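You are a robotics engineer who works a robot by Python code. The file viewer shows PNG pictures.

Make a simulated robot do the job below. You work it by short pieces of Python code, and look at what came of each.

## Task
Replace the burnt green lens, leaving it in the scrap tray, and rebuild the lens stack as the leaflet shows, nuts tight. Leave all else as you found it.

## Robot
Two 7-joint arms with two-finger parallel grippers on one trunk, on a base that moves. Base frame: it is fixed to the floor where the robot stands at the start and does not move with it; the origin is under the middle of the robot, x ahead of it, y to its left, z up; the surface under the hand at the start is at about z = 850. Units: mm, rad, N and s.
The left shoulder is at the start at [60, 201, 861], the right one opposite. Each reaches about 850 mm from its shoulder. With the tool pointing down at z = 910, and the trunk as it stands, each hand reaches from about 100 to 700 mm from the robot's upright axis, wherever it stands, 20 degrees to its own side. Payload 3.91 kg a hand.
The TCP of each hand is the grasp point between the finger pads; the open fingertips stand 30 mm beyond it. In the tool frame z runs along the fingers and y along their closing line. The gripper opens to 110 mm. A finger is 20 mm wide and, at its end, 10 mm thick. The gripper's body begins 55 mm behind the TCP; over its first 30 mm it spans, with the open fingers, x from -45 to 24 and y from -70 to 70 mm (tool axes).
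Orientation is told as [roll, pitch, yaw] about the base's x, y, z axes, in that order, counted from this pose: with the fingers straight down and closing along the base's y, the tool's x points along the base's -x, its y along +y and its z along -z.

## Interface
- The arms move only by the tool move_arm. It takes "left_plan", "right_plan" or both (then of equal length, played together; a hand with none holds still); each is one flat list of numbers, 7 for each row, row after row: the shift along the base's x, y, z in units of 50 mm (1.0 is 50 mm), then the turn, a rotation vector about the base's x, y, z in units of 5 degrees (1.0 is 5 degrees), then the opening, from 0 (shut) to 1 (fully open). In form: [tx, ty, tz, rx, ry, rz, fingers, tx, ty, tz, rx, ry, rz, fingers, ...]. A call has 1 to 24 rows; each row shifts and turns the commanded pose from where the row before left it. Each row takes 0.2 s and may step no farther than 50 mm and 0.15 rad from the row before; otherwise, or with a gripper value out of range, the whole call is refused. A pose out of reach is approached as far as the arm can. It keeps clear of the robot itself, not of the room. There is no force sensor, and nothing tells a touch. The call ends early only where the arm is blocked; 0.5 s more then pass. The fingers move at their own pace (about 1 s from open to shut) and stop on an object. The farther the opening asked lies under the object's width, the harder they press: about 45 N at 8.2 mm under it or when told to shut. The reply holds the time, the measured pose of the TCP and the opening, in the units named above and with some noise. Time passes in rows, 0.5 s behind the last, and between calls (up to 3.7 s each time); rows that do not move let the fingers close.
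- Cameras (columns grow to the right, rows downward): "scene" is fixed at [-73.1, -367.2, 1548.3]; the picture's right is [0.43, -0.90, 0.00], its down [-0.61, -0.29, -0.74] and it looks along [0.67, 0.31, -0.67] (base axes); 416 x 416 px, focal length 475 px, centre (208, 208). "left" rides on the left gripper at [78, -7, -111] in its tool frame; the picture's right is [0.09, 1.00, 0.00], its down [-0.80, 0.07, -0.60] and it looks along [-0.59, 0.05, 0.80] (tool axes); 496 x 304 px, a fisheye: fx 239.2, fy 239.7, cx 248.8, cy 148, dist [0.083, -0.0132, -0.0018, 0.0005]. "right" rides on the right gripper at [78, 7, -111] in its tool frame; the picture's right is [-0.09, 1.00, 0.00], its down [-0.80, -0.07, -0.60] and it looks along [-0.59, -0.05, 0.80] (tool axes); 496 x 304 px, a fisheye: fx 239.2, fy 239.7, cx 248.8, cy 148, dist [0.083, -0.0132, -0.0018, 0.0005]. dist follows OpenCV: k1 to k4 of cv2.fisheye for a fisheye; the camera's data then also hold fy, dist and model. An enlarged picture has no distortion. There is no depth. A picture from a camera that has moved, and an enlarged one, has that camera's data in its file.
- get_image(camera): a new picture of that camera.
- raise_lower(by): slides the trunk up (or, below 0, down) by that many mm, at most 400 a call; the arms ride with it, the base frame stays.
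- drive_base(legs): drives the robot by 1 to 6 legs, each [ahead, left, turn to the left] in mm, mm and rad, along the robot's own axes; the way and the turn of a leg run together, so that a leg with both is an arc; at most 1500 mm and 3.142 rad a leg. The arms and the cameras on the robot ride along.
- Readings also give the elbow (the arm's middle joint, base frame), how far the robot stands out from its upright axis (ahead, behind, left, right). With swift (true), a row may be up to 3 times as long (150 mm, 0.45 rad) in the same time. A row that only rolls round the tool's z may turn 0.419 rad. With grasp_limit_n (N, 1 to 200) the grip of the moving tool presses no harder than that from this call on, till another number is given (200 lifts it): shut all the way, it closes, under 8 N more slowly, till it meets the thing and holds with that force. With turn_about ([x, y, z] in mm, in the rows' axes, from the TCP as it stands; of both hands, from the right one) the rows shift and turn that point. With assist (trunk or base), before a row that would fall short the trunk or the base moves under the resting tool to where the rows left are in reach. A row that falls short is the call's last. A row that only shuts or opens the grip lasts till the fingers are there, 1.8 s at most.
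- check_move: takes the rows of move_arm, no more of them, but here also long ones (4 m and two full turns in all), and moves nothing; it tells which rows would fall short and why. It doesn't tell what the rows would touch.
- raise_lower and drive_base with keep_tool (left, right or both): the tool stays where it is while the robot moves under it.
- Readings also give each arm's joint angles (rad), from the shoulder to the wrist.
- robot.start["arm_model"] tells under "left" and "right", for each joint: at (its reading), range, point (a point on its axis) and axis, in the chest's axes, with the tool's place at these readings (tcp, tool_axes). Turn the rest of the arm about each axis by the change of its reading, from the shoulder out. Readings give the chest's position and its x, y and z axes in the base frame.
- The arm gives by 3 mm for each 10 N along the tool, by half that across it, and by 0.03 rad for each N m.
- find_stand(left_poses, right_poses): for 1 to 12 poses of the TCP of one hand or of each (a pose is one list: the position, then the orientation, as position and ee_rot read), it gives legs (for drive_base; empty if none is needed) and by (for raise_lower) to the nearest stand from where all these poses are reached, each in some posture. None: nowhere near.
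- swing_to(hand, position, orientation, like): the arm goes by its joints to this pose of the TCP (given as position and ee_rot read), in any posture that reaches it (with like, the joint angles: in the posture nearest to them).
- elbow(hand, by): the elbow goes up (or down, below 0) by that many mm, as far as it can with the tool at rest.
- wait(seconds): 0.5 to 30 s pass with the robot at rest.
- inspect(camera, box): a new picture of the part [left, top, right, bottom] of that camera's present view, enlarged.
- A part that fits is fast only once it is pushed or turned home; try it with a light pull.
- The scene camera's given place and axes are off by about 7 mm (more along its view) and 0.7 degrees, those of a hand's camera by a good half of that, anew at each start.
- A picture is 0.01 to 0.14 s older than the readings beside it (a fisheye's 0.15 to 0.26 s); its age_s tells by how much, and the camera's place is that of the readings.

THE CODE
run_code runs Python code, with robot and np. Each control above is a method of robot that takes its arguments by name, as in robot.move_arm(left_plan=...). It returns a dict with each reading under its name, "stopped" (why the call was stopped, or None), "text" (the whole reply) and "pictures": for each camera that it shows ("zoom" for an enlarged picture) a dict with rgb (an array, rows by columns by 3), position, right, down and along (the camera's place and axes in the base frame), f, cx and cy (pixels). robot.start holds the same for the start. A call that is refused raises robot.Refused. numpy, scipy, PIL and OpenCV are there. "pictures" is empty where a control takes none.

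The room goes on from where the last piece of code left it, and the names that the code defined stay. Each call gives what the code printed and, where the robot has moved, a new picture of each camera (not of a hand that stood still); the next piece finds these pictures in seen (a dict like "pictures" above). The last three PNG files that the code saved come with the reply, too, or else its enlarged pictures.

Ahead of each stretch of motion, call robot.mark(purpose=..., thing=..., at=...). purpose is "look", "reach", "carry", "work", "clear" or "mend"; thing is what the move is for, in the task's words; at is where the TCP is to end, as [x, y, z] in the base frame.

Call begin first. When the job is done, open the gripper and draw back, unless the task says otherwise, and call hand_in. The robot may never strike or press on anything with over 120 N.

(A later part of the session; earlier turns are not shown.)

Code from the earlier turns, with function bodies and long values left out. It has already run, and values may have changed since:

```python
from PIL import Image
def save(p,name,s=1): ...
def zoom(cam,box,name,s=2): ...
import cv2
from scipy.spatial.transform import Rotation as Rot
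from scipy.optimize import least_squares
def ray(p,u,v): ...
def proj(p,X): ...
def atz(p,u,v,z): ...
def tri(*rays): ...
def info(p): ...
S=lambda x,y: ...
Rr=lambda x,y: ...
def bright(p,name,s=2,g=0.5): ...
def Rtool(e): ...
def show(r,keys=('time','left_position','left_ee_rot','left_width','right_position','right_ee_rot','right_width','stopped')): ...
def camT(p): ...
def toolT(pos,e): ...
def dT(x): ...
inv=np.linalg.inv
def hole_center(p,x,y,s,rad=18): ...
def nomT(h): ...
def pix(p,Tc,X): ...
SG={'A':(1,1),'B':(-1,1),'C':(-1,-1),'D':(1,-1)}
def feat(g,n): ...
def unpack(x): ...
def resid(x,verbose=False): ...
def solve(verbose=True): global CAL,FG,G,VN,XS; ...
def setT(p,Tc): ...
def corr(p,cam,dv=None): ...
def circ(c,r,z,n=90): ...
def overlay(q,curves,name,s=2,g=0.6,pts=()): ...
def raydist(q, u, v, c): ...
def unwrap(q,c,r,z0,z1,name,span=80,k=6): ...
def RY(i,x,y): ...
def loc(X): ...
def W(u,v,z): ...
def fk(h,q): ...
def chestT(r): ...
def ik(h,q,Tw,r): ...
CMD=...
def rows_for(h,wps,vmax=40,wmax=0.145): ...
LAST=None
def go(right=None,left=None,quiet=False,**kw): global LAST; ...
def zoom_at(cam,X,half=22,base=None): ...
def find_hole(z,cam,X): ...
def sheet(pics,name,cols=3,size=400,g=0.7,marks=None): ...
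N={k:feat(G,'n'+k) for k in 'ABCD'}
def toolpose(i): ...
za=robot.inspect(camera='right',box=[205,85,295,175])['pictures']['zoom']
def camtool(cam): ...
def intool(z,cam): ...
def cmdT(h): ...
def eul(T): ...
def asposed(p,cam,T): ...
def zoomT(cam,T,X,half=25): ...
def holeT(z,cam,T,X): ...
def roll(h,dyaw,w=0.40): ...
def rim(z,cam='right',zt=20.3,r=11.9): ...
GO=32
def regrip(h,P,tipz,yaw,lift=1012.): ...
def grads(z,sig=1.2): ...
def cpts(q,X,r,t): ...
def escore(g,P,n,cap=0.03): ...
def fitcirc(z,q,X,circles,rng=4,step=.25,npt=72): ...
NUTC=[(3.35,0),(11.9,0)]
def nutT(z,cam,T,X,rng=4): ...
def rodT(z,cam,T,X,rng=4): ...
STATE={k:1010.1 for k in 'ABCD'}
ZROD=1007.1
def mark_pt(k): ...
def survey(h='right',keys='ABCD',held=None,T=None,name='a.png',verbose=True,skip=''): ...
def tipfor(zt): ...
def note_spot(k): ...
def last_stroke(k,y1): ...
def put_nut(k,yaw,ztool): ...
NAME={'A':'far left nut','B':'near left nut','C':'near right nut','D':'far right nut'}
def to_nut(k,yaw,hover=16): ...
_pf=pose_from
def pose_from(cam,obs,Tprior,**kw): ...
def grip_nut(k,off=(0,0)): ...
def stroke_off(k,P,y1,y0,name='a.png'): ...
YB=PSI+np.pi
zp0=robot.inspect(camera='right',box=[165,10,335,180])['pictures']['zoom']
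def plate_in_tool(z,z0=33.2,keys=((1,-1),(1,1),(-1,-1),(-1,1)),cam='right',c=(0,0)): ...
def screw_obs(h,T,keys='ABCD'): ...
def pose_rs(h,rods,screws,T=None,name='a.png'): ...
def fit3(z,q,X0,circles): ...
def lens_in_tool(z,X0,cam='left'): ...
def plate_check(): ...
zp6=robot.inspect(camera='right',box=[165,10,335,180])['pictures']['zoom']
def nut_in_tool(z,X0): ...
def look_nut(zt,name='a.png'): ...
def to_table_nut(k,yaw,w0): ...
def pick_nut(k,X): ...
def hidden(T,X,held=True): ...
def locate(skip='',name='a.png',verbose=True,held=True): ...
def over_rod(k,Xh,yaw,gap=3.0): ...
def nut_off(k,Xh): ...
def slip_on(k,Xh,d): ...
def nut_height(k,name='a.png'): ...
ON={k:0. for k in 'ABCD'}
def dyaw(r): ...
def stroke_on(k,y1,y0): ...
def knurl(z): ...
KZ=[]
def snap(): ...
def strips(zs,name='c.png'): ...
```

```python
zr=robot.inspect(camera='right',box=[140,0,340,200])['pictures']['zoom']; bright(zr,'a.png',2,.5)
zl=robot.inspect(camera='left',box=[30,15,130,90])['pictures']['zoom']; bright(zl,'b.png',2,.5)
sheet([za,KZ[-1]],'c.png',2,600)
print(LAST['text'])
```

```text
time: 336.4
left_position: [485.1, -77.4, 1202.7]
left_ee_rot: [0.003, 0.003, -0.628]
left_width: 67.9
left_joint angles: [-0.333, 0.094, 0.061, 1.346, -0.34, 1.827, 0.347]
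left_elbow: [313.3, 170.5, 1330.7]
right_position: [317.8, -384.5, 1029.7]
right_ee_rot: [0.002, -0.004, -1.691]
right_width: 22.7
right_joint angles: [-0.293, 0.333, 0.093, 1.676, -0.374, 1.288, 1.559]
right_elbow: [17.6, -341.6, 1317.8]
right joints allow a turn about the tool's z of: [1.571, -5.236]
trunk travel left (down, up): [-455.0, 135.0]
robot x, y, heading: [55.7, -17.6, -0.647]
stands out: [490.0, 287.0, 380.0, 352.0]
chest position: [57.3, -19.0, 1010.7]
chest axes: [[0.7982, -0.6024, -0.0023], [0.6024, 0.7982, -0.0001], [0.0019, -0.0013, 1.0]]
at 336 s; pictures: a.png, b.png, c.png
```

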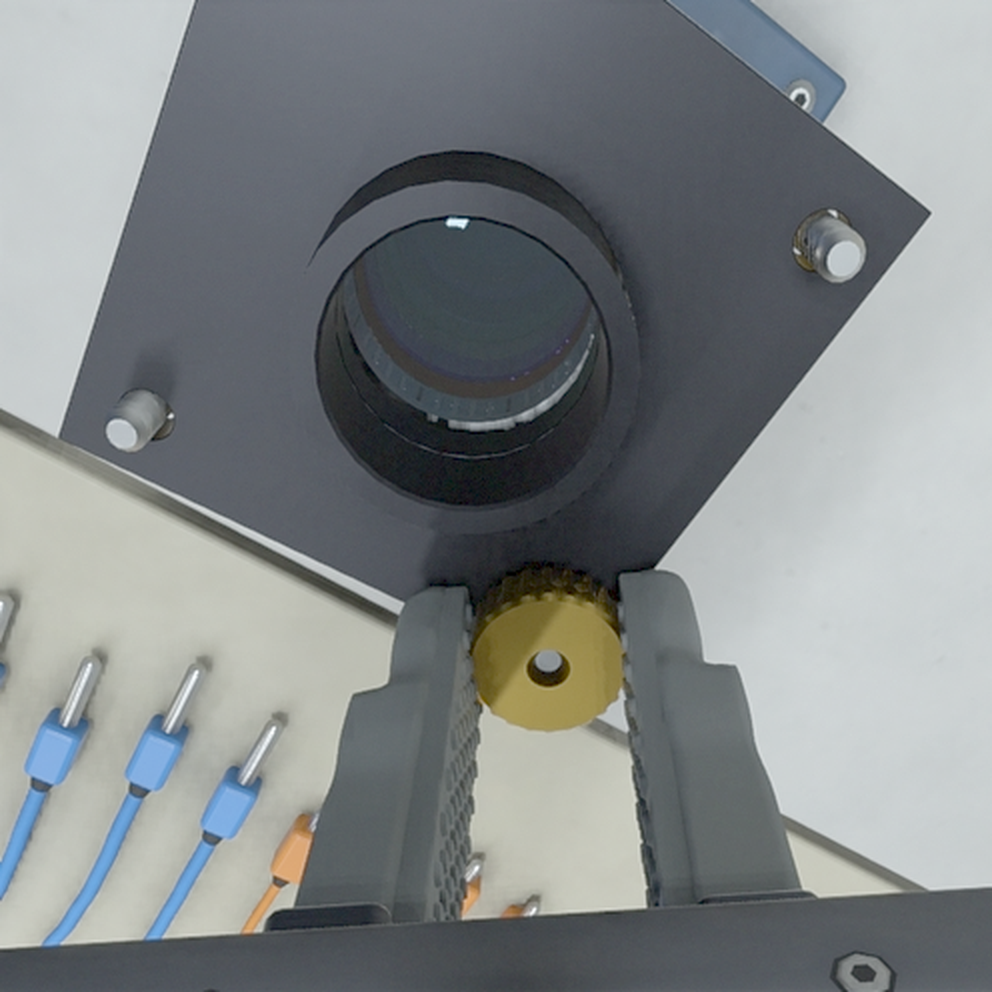

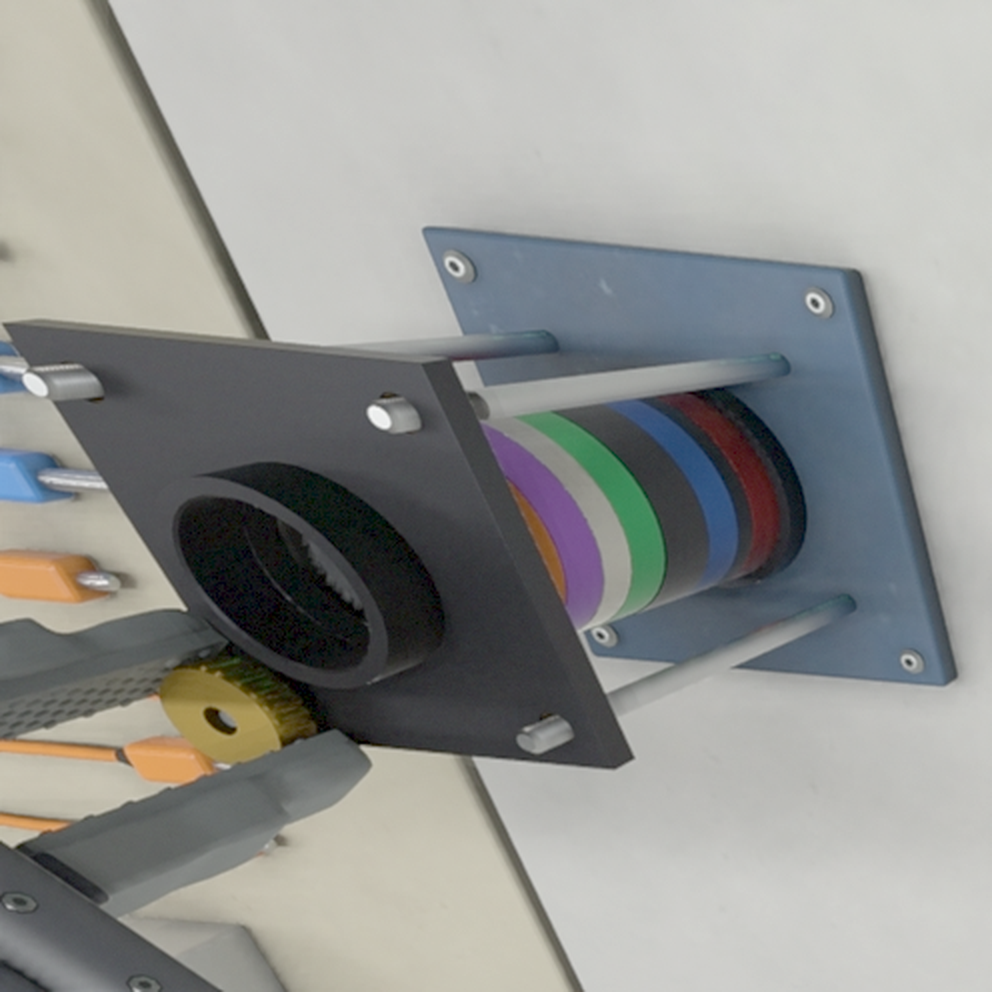

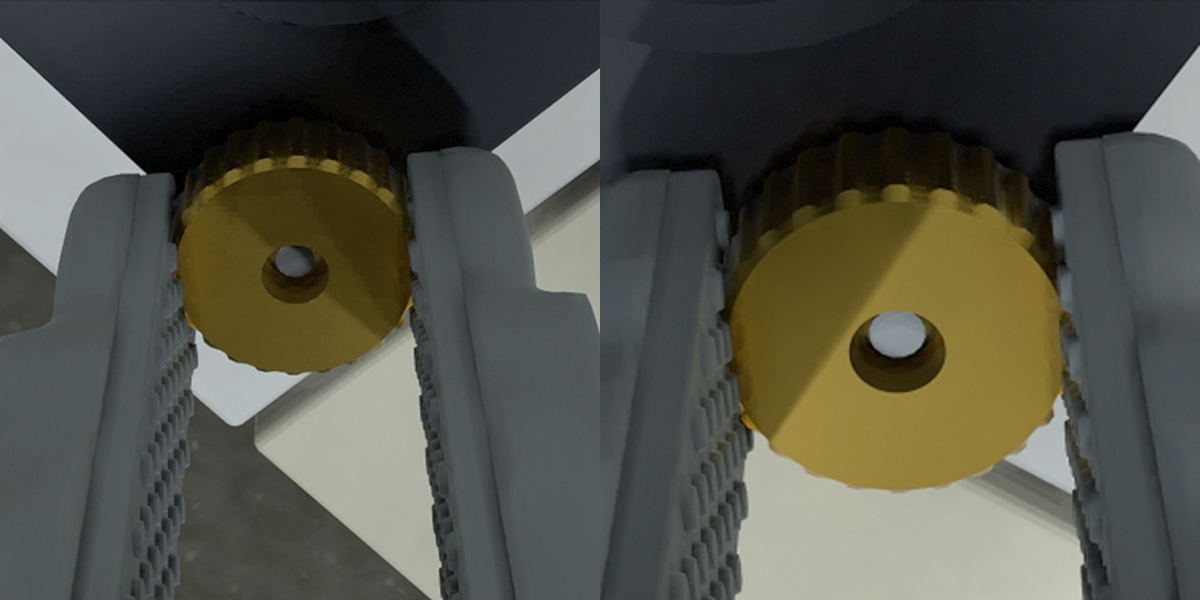

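```python
def left_pose(z,pts):
    obs=[(z,X,(np.array(uv)+.5)/2) for X,uv in pts]
    return _pf('left',obs,cmdT('left'),sig=(4,4,4,.006,.006,.006))
rp=lambda k:np.array([*N[k][:2],ZROD])
TLp,c=left_pose(zl,[(rp('B'),(379,417)),(rp('A'),(526,741)),(rp('C'),(34,383)),(feat(G,'sC'),(455,265)),(feat(G,'sB'),(815,302)),(feat(G,'sA'),(910,662)),(feat(G,'sD'),(601,635))]); print(c,TLp[:3,3]-CMD['left']['p'])
ql=asposed(zl,'left',TLp)
def plate_fit(items,x0=None):
    """items: (posed pic,(u,v,dz) on the plate, pixel)"""
    def P(x,p): 
        v=Rot.from_rotvec(x[3:6]).apply(p); return W(x[0]+v[0],x[1]+v[1],x[2]+v[2])
    f=lambda x:np.concatenate([proj(q,P(x,p))[0]-uv for q,p,uv in items]+[x[:2]/1.5])
    s=least_squares(f,[0,0,994,0,0,0]); x=s.x
    print('plate',x.round(3),'res',np.abs(s.fun).max().round(2),{k:round(P(x,[34*a,34*b,0])[2],2) for k,(a,b) in SG.items()}); return x
h=lambda x,y:(np.array([x,y])+.5)/2
items=[(ql,[-44,44,0],h(421,363)),(ql,[-44,44,-8],h(451,359)),(ql,[44,44,0],h(612,769)),(ql,[44,44,-8],h(634,759)),(ql,[-44,-44,0],h(3,323))]
T0=cmdT('right'); obs=[(zr,rp('A'),h(842,258)),(zr,rp('C'),h(122,434)),(zr,feat(G,'sA'),h(802,98)),(zr,np.array([*N['D'][:2],1009.5]),h(549,668))]
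Tr,c=_pf('right',obs,T0,sig=(3,3,3,.003,.003,.2)); print(c,Tr[:3,3]-CMD['right']['p'],eul(Tr)); qr=asposed(zr,'right',Tr)
items+=[(qr,[44,44,0],h(930,212)),(qr,[-44,-44,0],h(59,441))]
x=plate_fit(items)
```

```text
2.3731875282783976 [-1.991  0.929  2.464]
2.2365759720270404 [-0.025  0.65   0.089] [-0.002 -0.004 -1.556]
plate [  0.279  -0.878 996.351   0.056   0.052   0.011] res 1.36 {'A': np.float64(996.51), 'B': np.float64(1000.01), 'C': np.float64(996.2), 'D': np.float64(992.7)}
at 336 s; pictures: none, as the robot has not moved
```

```python
robot.mark(purpose='mend',thing='far right nut (back off to level the plate)',at=[float(x) for x in CMD['right']['p']])
r=go(right=[dict(yaw=2.4,w=0.41),dict(yaw=2.51),dict(n=2)]); ON['D']-=4.2
zz,z=nut_height('D')
def left_view(name='b.png',curves=True):
    z=robot.inspect(camera='left',box=[30,15,130,90])['pictures']['zoom']; T0=TLp; obs=[]
    for k in 'ABC':
        X=feat(G,'s'+k); obs.append((z,X,fitcirc(z,asposed(z,'left',T0),X,[(1.5,0),(2.6,0)],rng=3,step=.15)[0]))
    T,c=_pf('left',obs,T0,sig=(.7,.7,.7,.001,.001,.001)); q=asposed(z,'left',T)
    sq=np.array([W(a,b,994) for a,b in [(-44,t) for t in np.linspace(-44,44,30)]+[(t,44) for t in np.linspace(-44,44,30)]])
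    overlay(q,[sq] if curves else [],name,g=.55); return q
ql=left_view()
```

```text
right t 339.2 cmd [ 316.7 -383.4 1029.7] 2.51 err [ 2.7 -0.4 -0.3] rp [-0.002  0.002] dyaw -0.008 w 22.7 j7 -2.438
nut top 1010.19 miss 0.05 in tool [-0.6 -0.  20.2] tool-cmd [ 0.4 -0.4  0.7]
at 339 s; pictures: scene, right, a.png, b.png
```

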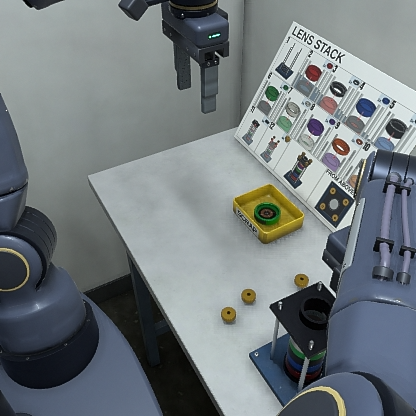

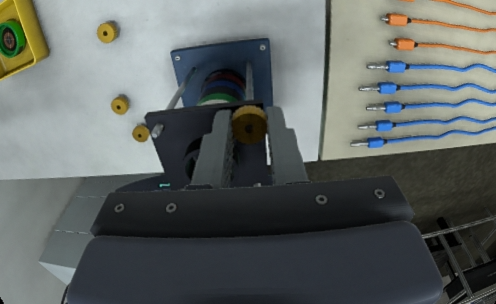

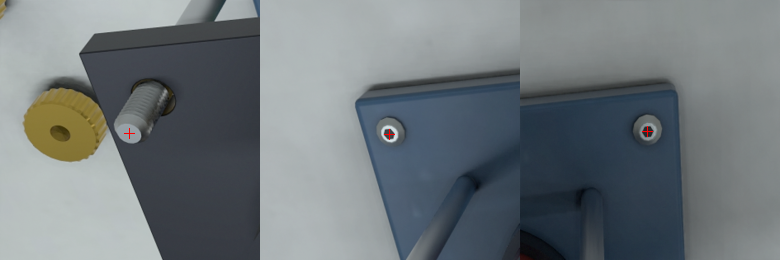

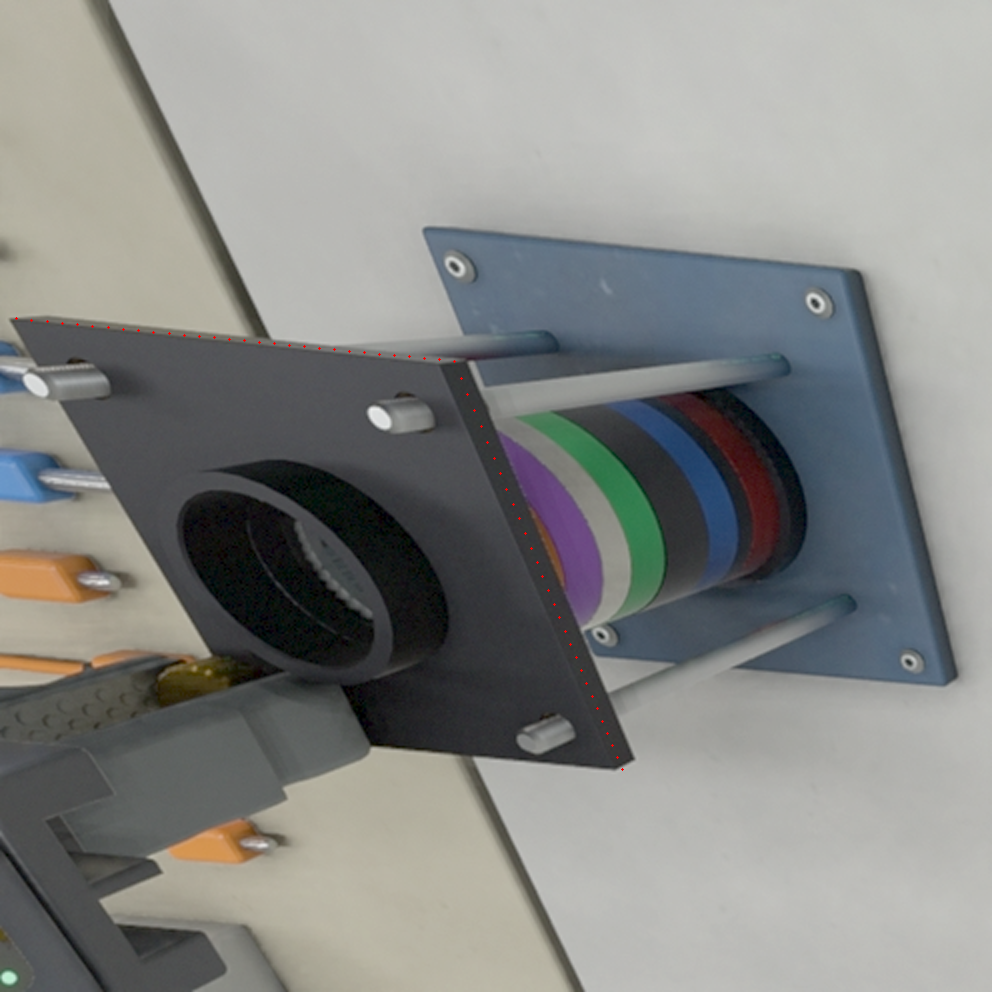

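```python
def full_fit(z,T0):
    obs=[]
    for k in 'AD':
        X=rp(k); obs.append((z,X,fitcirc(z,asposed(z,'right',T0),X,[(1.85,0)],rng=3,step=.15)[0]))
        X=feat(G,'s'+k); obs.append((z,X,fitcirc(z,asposed(z,'right',T0),X,[(1.5,0),(2.6,0)],rng=4,step=.15)[0]))
    T,c=_pf('right',obs,T0,sig=(3,3,3,.005,.005,.006)); return T,c
def corner(z,uv0):
    g=cv2.cvtColor(((np.asarray(z['rgb'])/255.)**.5*255).astype('uint8'),cv2.COLOR_RGB2GRAY)
    return g
for nm,z in (('before',zp0),('after',zp6)):
    T,c=full_fit(z,toolT(W(0,0,1027.5),[0,0,YB])); q=intool(z,'right')
    X,s=fit3(z,q,[0,0,18.3],[(18,0),(18,15)])
    print(nm,'tool z',T[2,3].round(2),c,'collar in tool',X,s,'collar top',loc((T@np.append(X,1))[:3]))
a=[cv2.resize(((np.asarray(z['rgb'])[130:270,20:140]/255.)**.5*255).astype('uint8'),None,fx=4,fy=4,interpolation=cv2.INTER_CUBIC) for z in (zp0,zp6)]
b=[cv2.resize(((np.asarray(z['rgb'])[120:260,330:450]/255.)**.5*255).astype('uint8'),None,fx=4,fy=4,interpolation=cv2.INTER_CUBIC) for z in (zp0,zp6)]
Image.fromarray(np.vstack([np.hstack(a),np.hstack(b)])).save('a.png')
```

```text
before tool z 1027.17 0.3281872818957767 collar in tool [ 0.195 -0.215 17.27 ] 1.4928487468946012 collar top [   0.365    0.106 1009.9  ]
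after tool z 1028.33 0.40416326522395574 collar in tool [ 0.199 -0.05  18.257] 1.5094478043614155 collar top [   0.432    0.14  1010.07 ]
at 339 s; pictures: a.png
```

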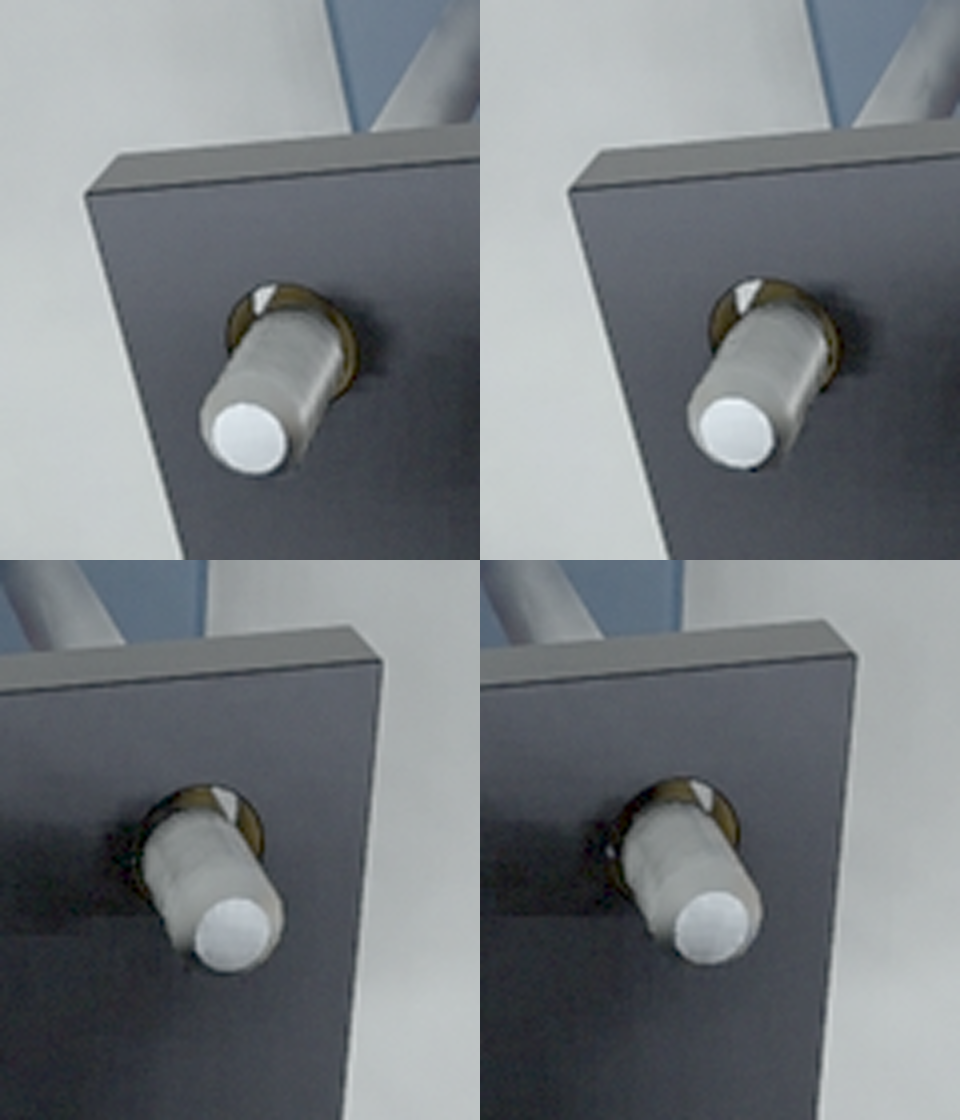

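```python
r=go(right=regrip('right',N['D'],999.8,-1.6),quiet=True)
r=go(right=[dict(yaw=2.4,w=0.41),dict(yaw=2.51),dict(n=2)]); ON['D']-=4.11; STATE['D']=1010.85
zz,z=nut_height('D'); print(ON['D']/2/np.pi)
ql=left_view()
```

```text
right t 346.4 cmd [ 316.7 -383.4 1029.8] 2.51 err [ 1.8 -0.6  1.3] rp [-0.001  0.01 ] dyaw 0.005 w 23.4 j7 -2.436
nut top 1010.68 miss 0.08 in tool [-2.1 -0.  21.3] tool-cmd [ 1.5 -1.2  2.2]
3.0939720937064474
at 346 s; pictures: scene, a.png, b.png
```

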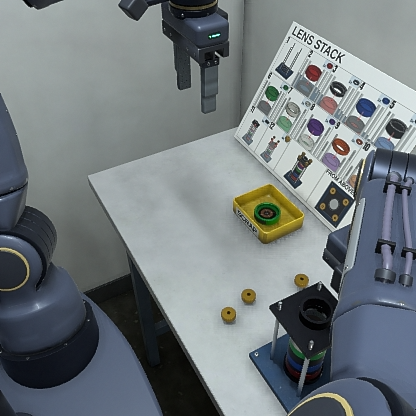

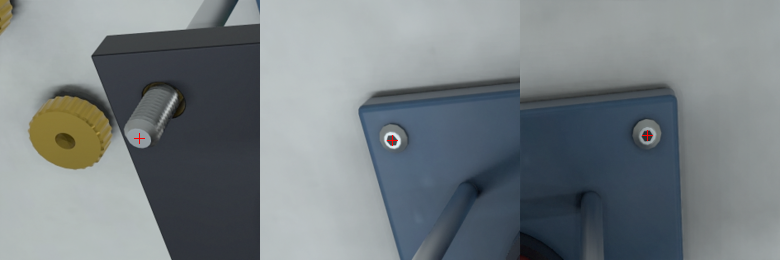

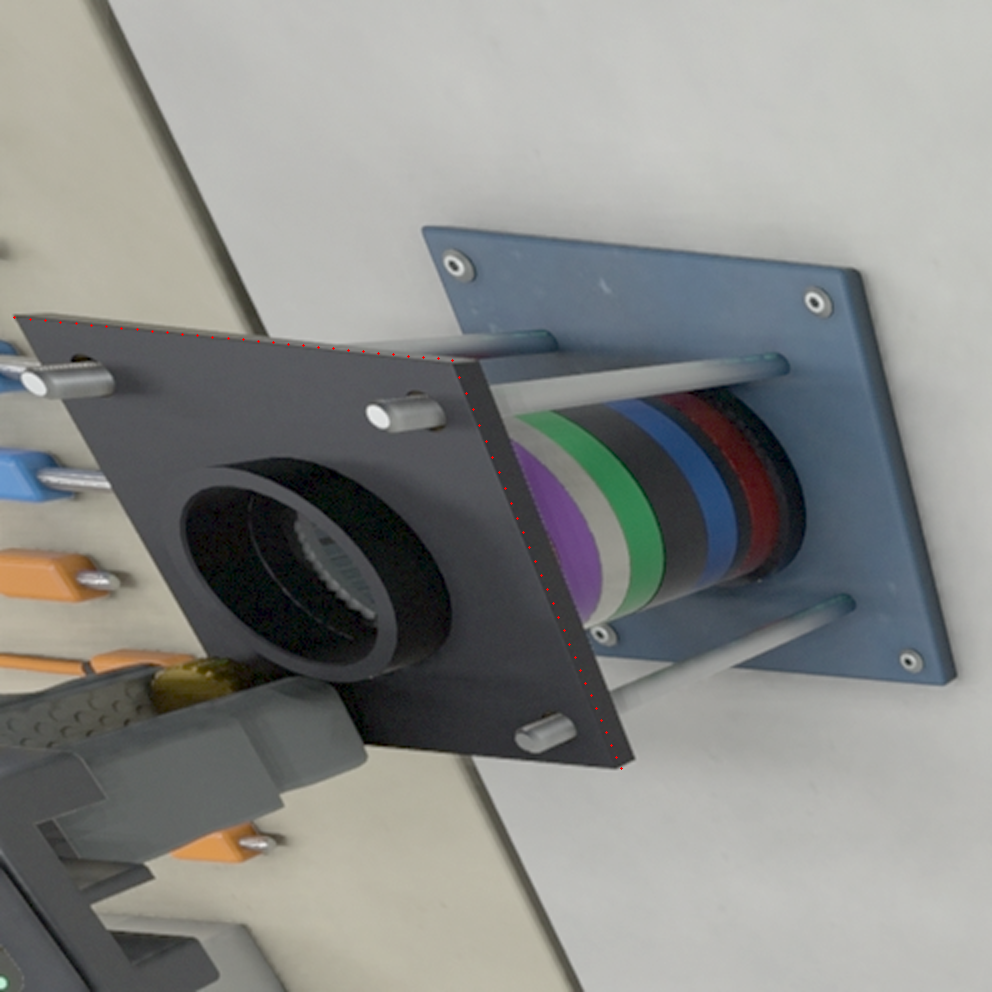

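```python
STATE['D']=1010.75
def leave(k):
    robot.mark(purpose='clear',thing=NAME[k],at=[float(N[k][0]),float(N[k][1]),1052.])
    go(right=[dict(g=GO),dict(dz=22,v=11)],quiet=True)
leave('D')
X=to_table_nut('B',2.51,[])
XH=pick_nut('B',X)
d=over_rod('B',XH,2.51)
```

```text
right t 350.9 cmd [ 399.8 -214.   906. ] 2.51 err [1.4 2.3 0.8] rp [ 0.    -0.001] dyaw -0.003 w 35.7 j7 -1.862
nut in tool [-2.167  0.328 42.522] 2.7683452746140436
right t 352.7 cmd [ 398.3 -213.1  884.5] 2.51 err [-1.1  0.8 -0.2] rp [ 0.    -0.003] dyaw -0.003 w 22.8 j7 -1.838
in hand [ 0.359 -0.094 21.233] 2.5423492455066348
right t 356.0 cmd [ 301.5 -288.3 1046.1] 2.51 err [1.1 2.1 0.5] rp [ 0.    -0.003] dyaw -0.003 w 22.8 j7 -2.19
refs ACD tool-cmd [0.18 1.48 0.51] [ 0.    -0.003  2.508] cost 1.2
nut bottom - rod tip [0.08 1.54 2.31]
at 356 s; pictures: scene, right, b.png, a.png
```

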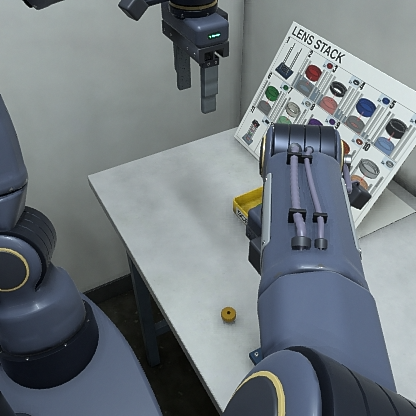

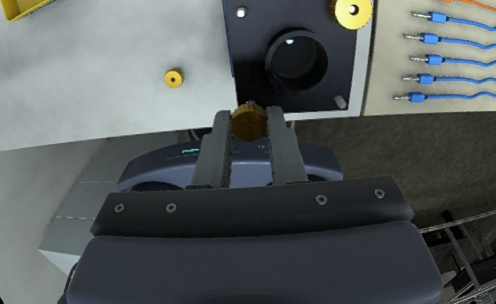

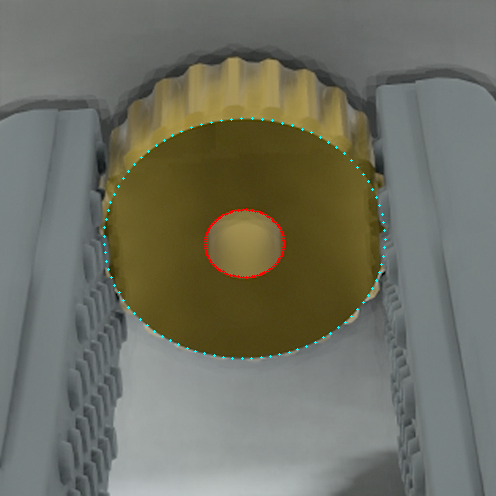

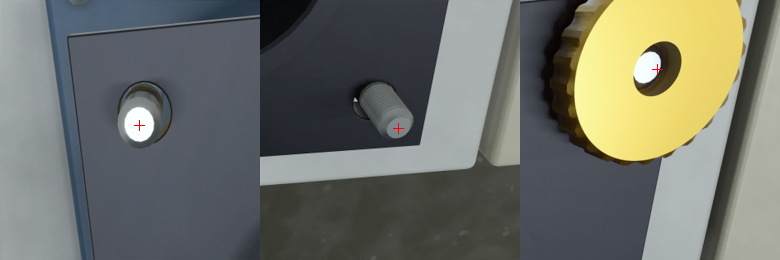

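```python
slip_on('B',XH,d)
robot.mark(purpose='work',thing='near left nut (screw on)',at=[float(N['B'][0]),float(N['B'][1]),1030.])
for i in range(4): zz=stroke_on('B',-2.2,2.51)
```

```text
right t 357.1 cmd [ 301.5 -289.5 1038.8] 2.51 err [ 0.9 -0.6 -0.5] rp [ 0.    -0.003] dyaw -0.001 w 22.8 j7 -2.19
refs ACD tool-cmd [0.24 0.79 0.61] [ 0.    -0.003  2.509] cost 1.4
nut bottom - rod tip [ 0.07 -0.37 -4.9 ]
in hand [ 0.332 -0.104 21.276]
right t 358.2 cmd [ 301.9 -288.4 1032.2] 2.51 err [0.4 0.8 1.1] rp [ 0.    -0.003] dyaw -0.001 w 22.8 j7 -2.185
refs ACD tool-cmd [-0.59  0.27  2.4 ] [ 0.    -0.003  2.509] cost 0.5
nut bottom - rod tip [-0.34  0.2  -9.71]
nut top 1013.39
B t 365.6 turns 0.75 end dyaw -0.0 w 23.8 expect 1013.3 nut top 1013.01 miss 0.03 in tool [ 0.3  0.1 20.9] tool-cmd [-0.2  0.3  1.3]
B t 373.3 turns 1.5 end dyaw -0.006 w 22.6 expect 1012.5 nut top 1012.31 miss 0.01 in tool [ 0.5 -0.2 20.4] tool-cmd [-0.5  0.1  0.8]
B t 380.9 turns 2.25 end dyaw -0.01 w 23.8 expect 1011.8 nut top 1011.44 miss 0.08 in tool [ 1.3  0.  20.1] tool-cmd [-0.9  0.9  0.4]
B t 388.6 turns 3.0 end dyaw -0.006 w 22.7 expect 1011.0 nut top 1010.84 miss 0.04 in tool [ 0.2 -0.  20.8] tool-cmd [-0.2  0.1  1.2]
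at 389 s; pictures: scene, right, a.png, b.png
```

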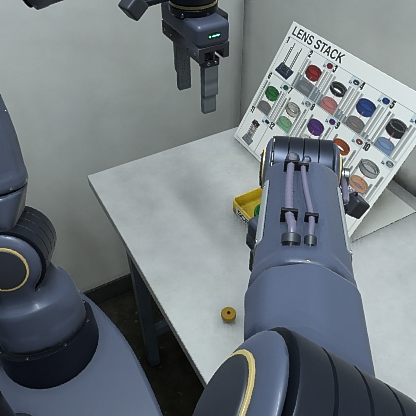

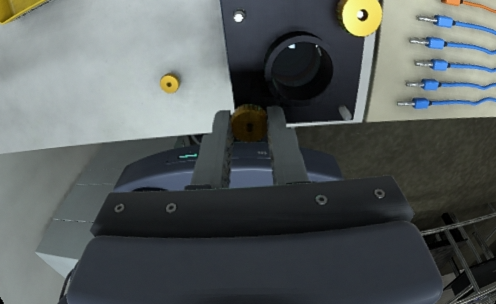

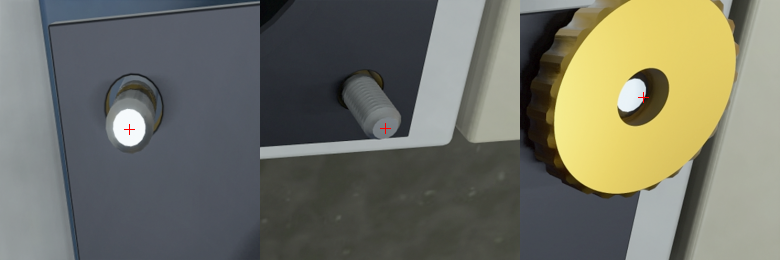

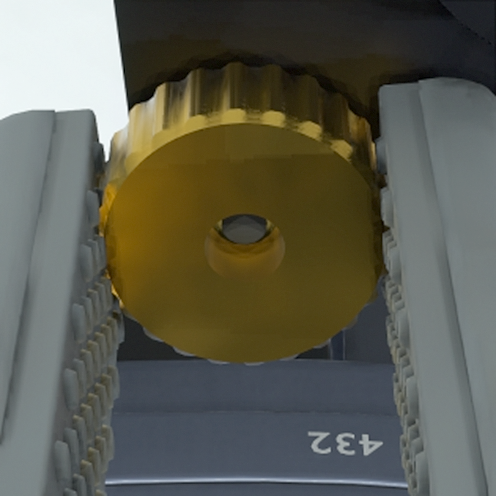

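```python
def tighten(k,ymin,step=0.6,w=0.3,stop=0.015):
    KZ.clear(); snap(); out=[]
    while CMD['right']['yaw']>ymin+1e-6:
        dlt=min(step,CMD['right']['yaw']-ymin)
        r=go(right=[dict(yaw=CMD['right']['yaw']-dlt,w=w)],quiet=True); ON[k]+=dlt; snap(); e=dyaw(r); out.append(e)
        print(round(CMD['right']['yaw'],2),'turns',round(ON[k]/2/np.pi,2),'dyaw',round(e,3),r['right_width'],(np.array(r['right_position'])-CMD['right']['p']).round(1))
        if e>stop: break
    strips(KZ); sheet(KZ,'b.png',4,300); return out
o=tighten('B',-0.7,step=1.07,w=0.36)
ql=left_view('a.png')
```

```text
1.44 turns 3.17 dyaw -0.006 22.7 [2.  0.7 2.8]
0.37 turns 3.34 dyaw -0.007 22.7 [2.3 0.5 0.7]
-0.7 turns 3.51 dyaw -0.003 22.7 [ 1.9 -1.4  0.4]
x 0.5 x 0.5 x 0.49 x 0.43
at 392 s; pictures: scene, right, c.png, b.png, a.png
```

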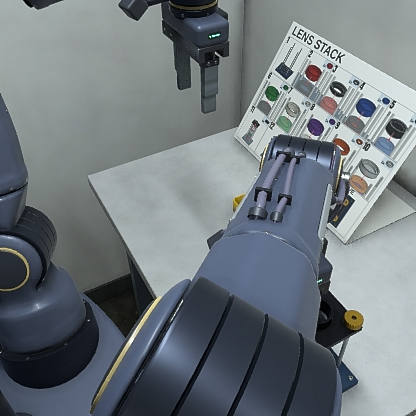

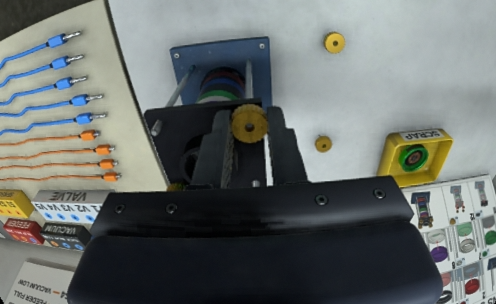

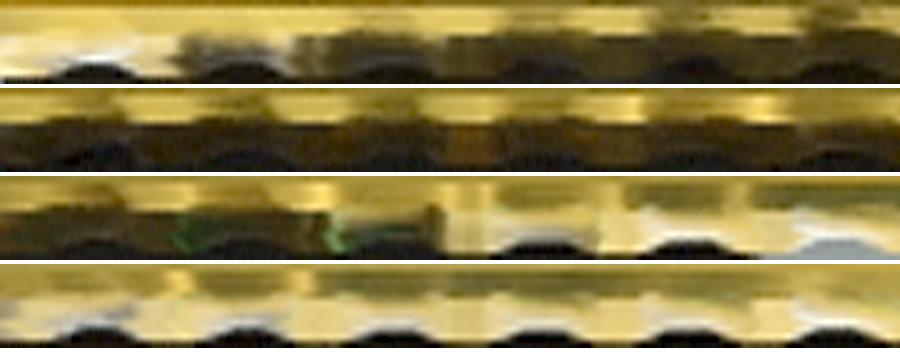

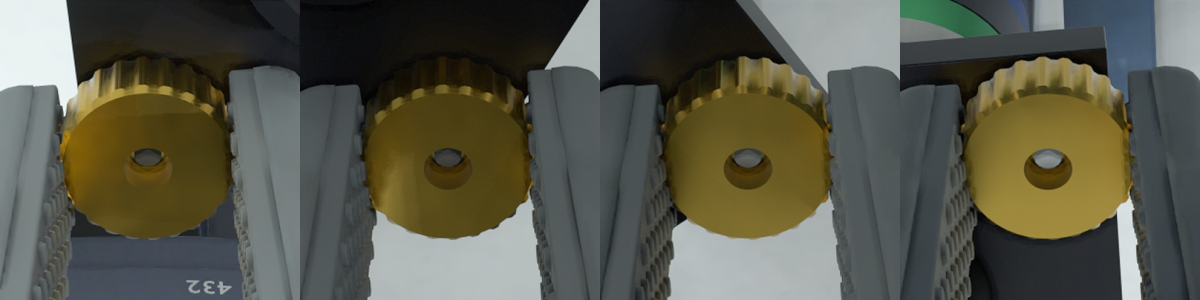

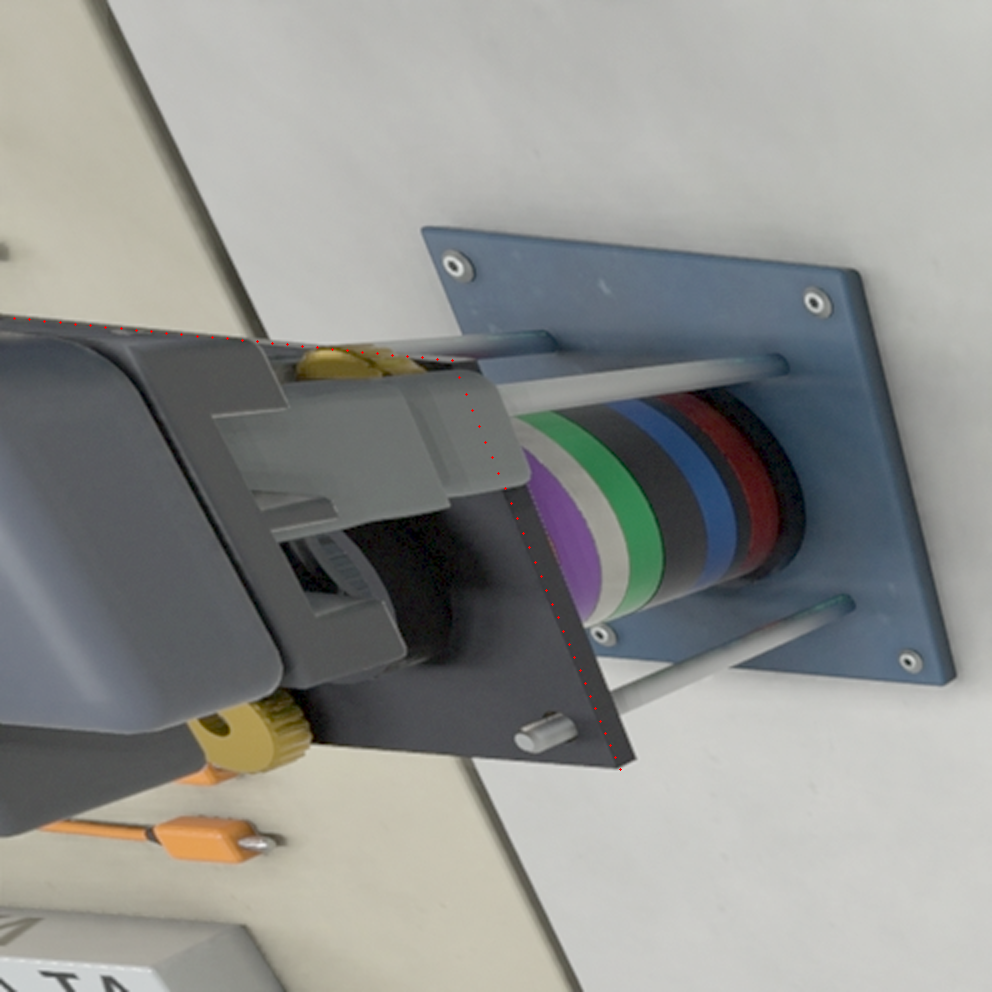

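```python
STATE['B']=1010.3
leave('B')
X=to_table_nut('A',0.94,[])
XH=pick_nut('A',X)
d=over_rod('A',XH,2.8)
```

```text
right t 396.8 cmd [ 468.8 -285.8  906. ] 0.94 err [ 0.8 -0.9  0.9] rp [0.003 0.003] dyaw 0.0 w 36.0 j7 -0.644
nut in tool [-1.287 -0.683 42.689] 1.876344508488549
right t 398.6 cmd [ 469.9 -285.3  884.3] 0.94 err [-0.8  1.3 -0.4] rp [0.005 0.005] dyaw 0.0 w 23.8 j7 -0.627
in hand [ 0.396 -0.074 20.488] 1.82238452019903
right t 402.5 cmd [ 356.4 -328.5 1045.4] 2.8 err [0.8 0.9 1.2] rp [-0.001  0.   ] dyaw -0.006 w 23.8 j7 -2.491
refs Dad tool-cmd [-0.37  1.51  1.77] [-0.001  0.     2.795] cost 0.5
nut bottom - rod tip [-0.36  1.54  3.57]
at 403 s; pictures: scene, right, b.png, a.png
```

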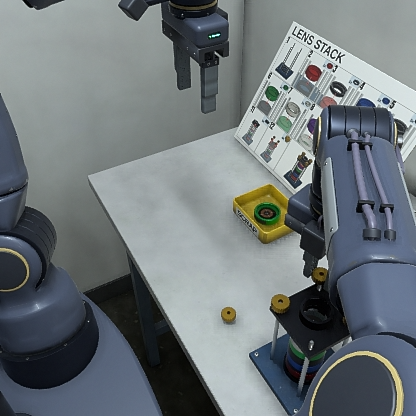

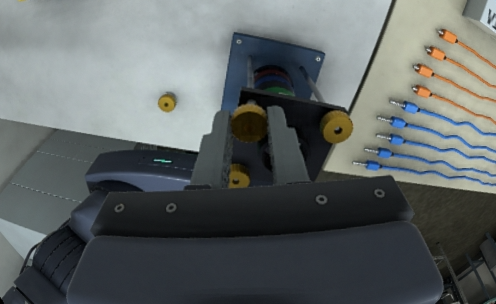

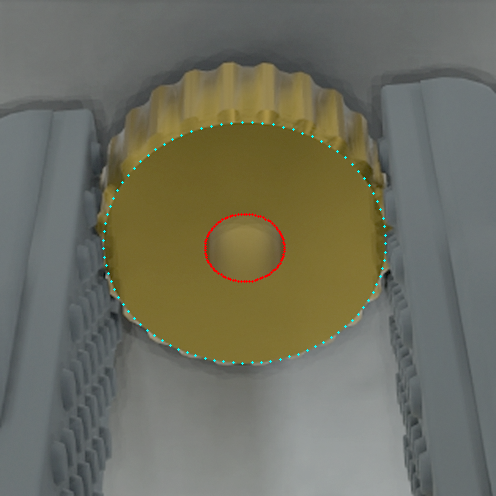

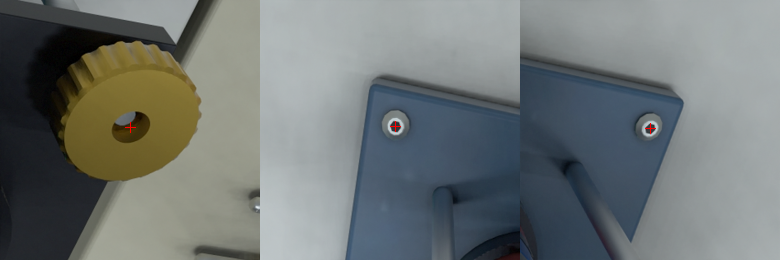

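```python
slip_on('A',XH,d)
robot.mark(purpose='work',thing='far left nut (screw on)',at=[float(N['A'][0]),float(N['A'][1]),1030.])
for i in range(3): zz=stroke_on('A',-2.8,2.8)
assert 1010.6<zz<1011.7
r=go(right=[dict(yaw=-2.45,w=0.41),dict(yaw=-2.5),dict(n=1)]); ON['A']+=5.3; STATE['A']=1010.3; print(ON['A']/2/np.pi)
ql=left_view('c.png')
```

```text
right t 403.6 cmd [ 356.6 -329.7 1036.8] 2.8 err [ 2.1  1.5 -0.7] rp [-0.001  0.   ] dyaw -0.007 w 23.8 j7 -2.485
refs Dad tool-cmd [0.18 1.31 0.06] [-0.001 -0.001  2.794] cost 0.5
nut bottom - rod tip [ 0.45  0.12 -6.71]
in hand [ 0.466 -0.062 20.383]
right t 404.7 cmd [ 356.8 -328.6 1031.5] 2.8 err [ 0.6 -0.3  2.8] rp [0.001 0.   ] dyaw -0.007 w 23.8 j7 -2.484
refs Dad tool-cmd [-0.34  0.09  3.  ] [0.001 0.    2.794] cost 0.6
nut bottom - rod tip [ 0.06 -0.03 -9.1 ]
nut top 1014.0
A t 413.2 turns 0.89 end dyaw -0.003 w 23.7 expect 1013.1 nut top 1012.96 miss 0.08 in tool [-0.3 -0.1 20.3] tool-cmd [ 0.3 -0.2  0.8]
A t 421.7 turns 1.78 end dyaw -0.006 w 23.3 expect 1012.2 nut top 1011.94 miss 0.13 in tool [ 0.4  0.  20.2] tool-cmd [-0.3  0.3  0.5]
A t 430.2 turns 2.67 end dyaw -0.011 w 22.8 expect 1011.3 nut top 1011.13 miss 0.12 in tool [-0.1  0.  20.7] tool-cmd [ 0.1 -0.   1.1]
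right t 433.4 cmd [ 356.8 -328.6 1030.7] -2.5 err [ 0.7 -0.8 -0.4] rp [ 0.001 -0.004] dyaw -0.015 w 22.8 j7 2.445
3.517324242330887
at 433 s; pictures: scene, right, a.png, b.png, c.png
```

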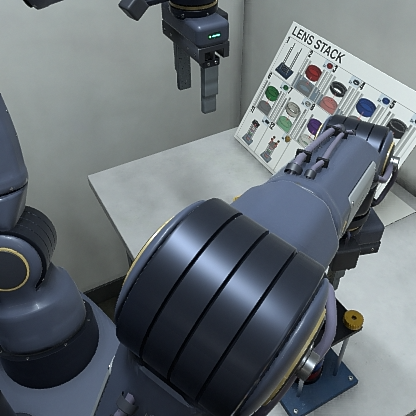

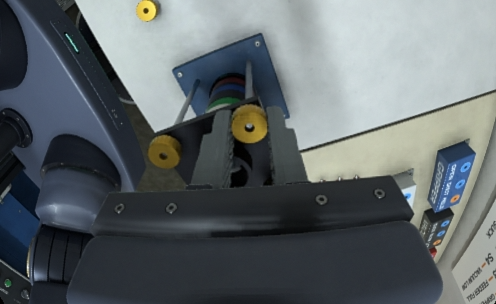

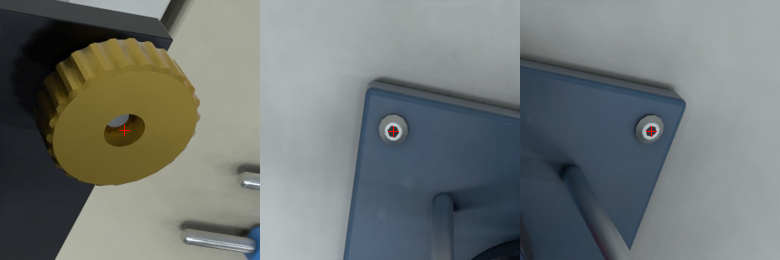

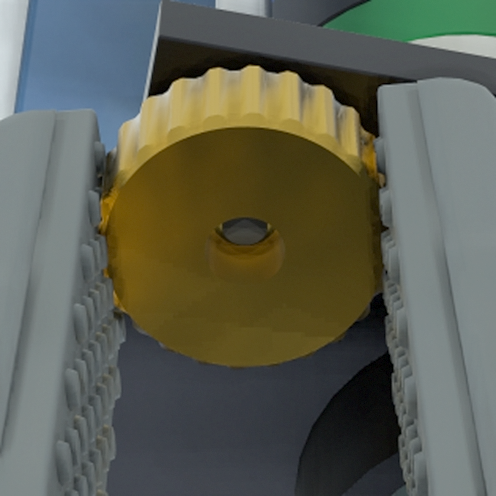

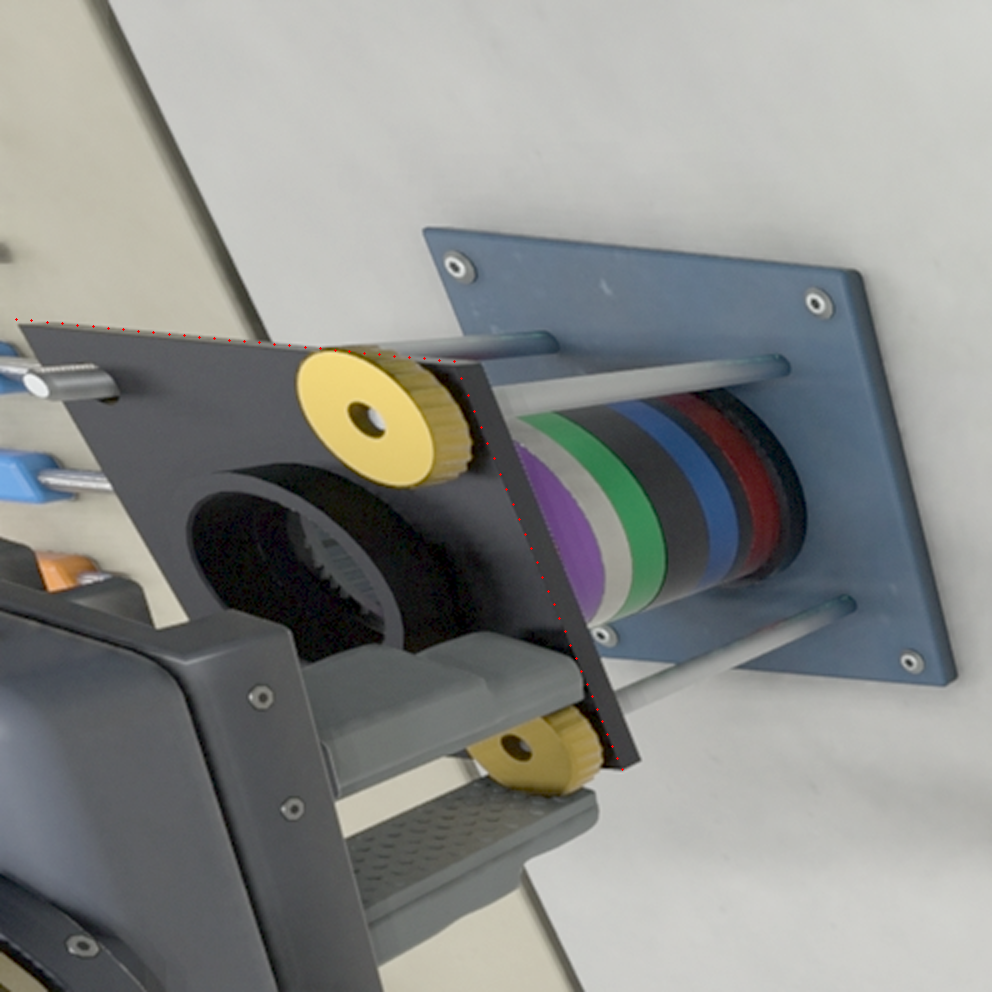

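```python
leave('A')
X=to_table_nut('C',-1.3,[])
XH=pick_nut('C',X)
d=over_rod('C',XH,2.8)
```

```text
right t 438.1 cmd [ 349.5 -196.2  906. ] -1.3 err [ 1.9 -0.3  1.6] rp [0.    0.006] dyaw -0.007 w 35.8 j7 1.721
nut in tool [-1.043 -0.337 43.687] 1.7004928856190573
right t 439.9 cmd [ 349.4 -197.1  883.3] -1.3 err [ 0.1 -0.2  0.7] rp [-0.002  0.006] dyaw -0.007 w 23.2 j7 1.733
in hand [ 0.146 -0.103 20.648] 1.7749758211299222
right t 444.8 cmd [ 261.6 -343.4 1045.5] 2.8 err [0.4 0.3 0.3] rp [ 0.001 -0.004] dyaw -0.008 w 23.2 j7 -2.786
refs BD tool-cmd [0.06 0.97 0.22] [ 0.001 -0.004  2.793] cost 0.3
nut bottom - rod tip [-0.09  0.99  2.02]
at 445 s; pictures: scene, right, b.png, a.png
```

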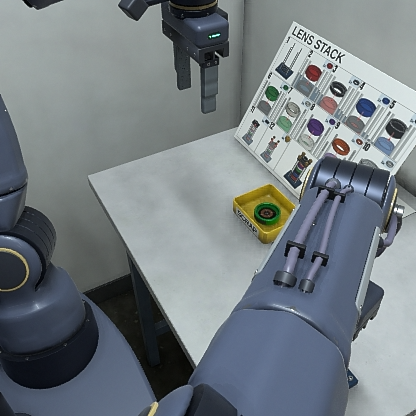

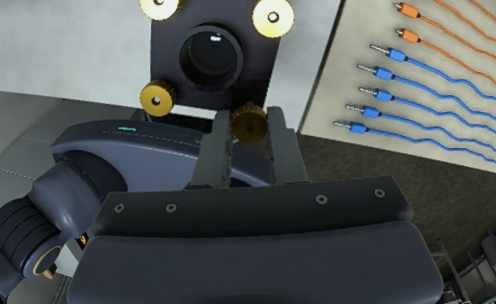

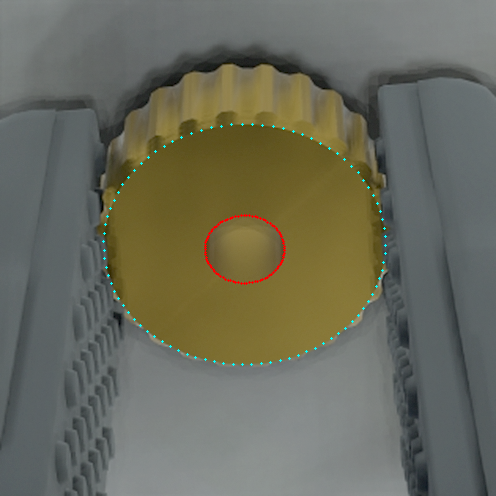

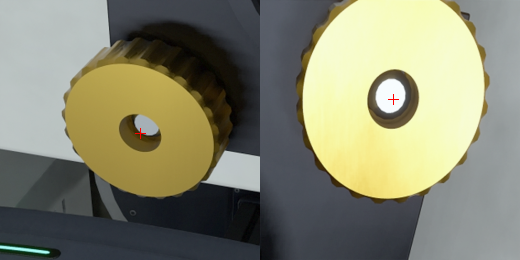

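```python
slip_on('C',XH,d)
robot.mark(purpose='work',thing='near right nut (screw on)',at=[float(N['C'][0]),float(N['C'][1]),1030.])
for i in range(4): zz=stroke_on('C',-2.8,2.8)
```

```text
right t 445.9 cmd [ 261.7 -344.2 1038.5] 2.8 err [1.2 0.3 0.4] rp [ 0.    -0.005] dyaw -0.008 w 23.2 j7 -2.786
refs BD tool-cmd [0.09 0.09 0.93] [-0.    -0.005  2.792] cost 0.0
nut bottom - rod tip [-0.01 -0.64 -4.29]
in hand [-0.016 -0.119 20.792]
right t 447.0 cmd [ 261.8 -343.3 1031.6] 2.8 err [ 0.4 -0.8  3.5] rp [ 0.    -0.002] dyaw -0.01 w 23.3 j7 -2.78
refs BD tool-cmd [-0.11 -0.04  2.73] [-0.    -0.002  2.791] cost 0.5
nut bottom - rod tip [ 0.    0.03 -9.37]
nut top 1013.73
C t 455.6 turns 0.89 end dyaw -0.008 w 22.7 expect 1013.1 nut top 1013.07 miss 0.01 in tool [ 0.3 -0.1 19.5] tool-cmd [-0.3  0.   0. ]
C t 464.1 turns 1.78 end dyaw -0.017 w 22.7 expect 1012.2 nut top 1012.01 miss 0.04 in tool [ 1.3 -0.  21.8] tool-cmd [-1.1  0.4  2.2]
C t 472.3 turns 2.67 end dyaw -0.014 w 22.7 expect 1011.3 nut top 1011.22 miss 0.02 in tool [ 0.8 -0.1 20.5] tool-cmd [-0.7  0.2  1. ]
C t 481.3 turns 3.57 end dyaw -0.016 w 22.9 expect 1010.4 nut top 1010.28 miss 0.01 in tool [-0.2 -0.1 20.7] tool-cmd [ 0.1 -0.1  1.1]
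at 481 s; pictures: scene, right, a.png, b.png
```

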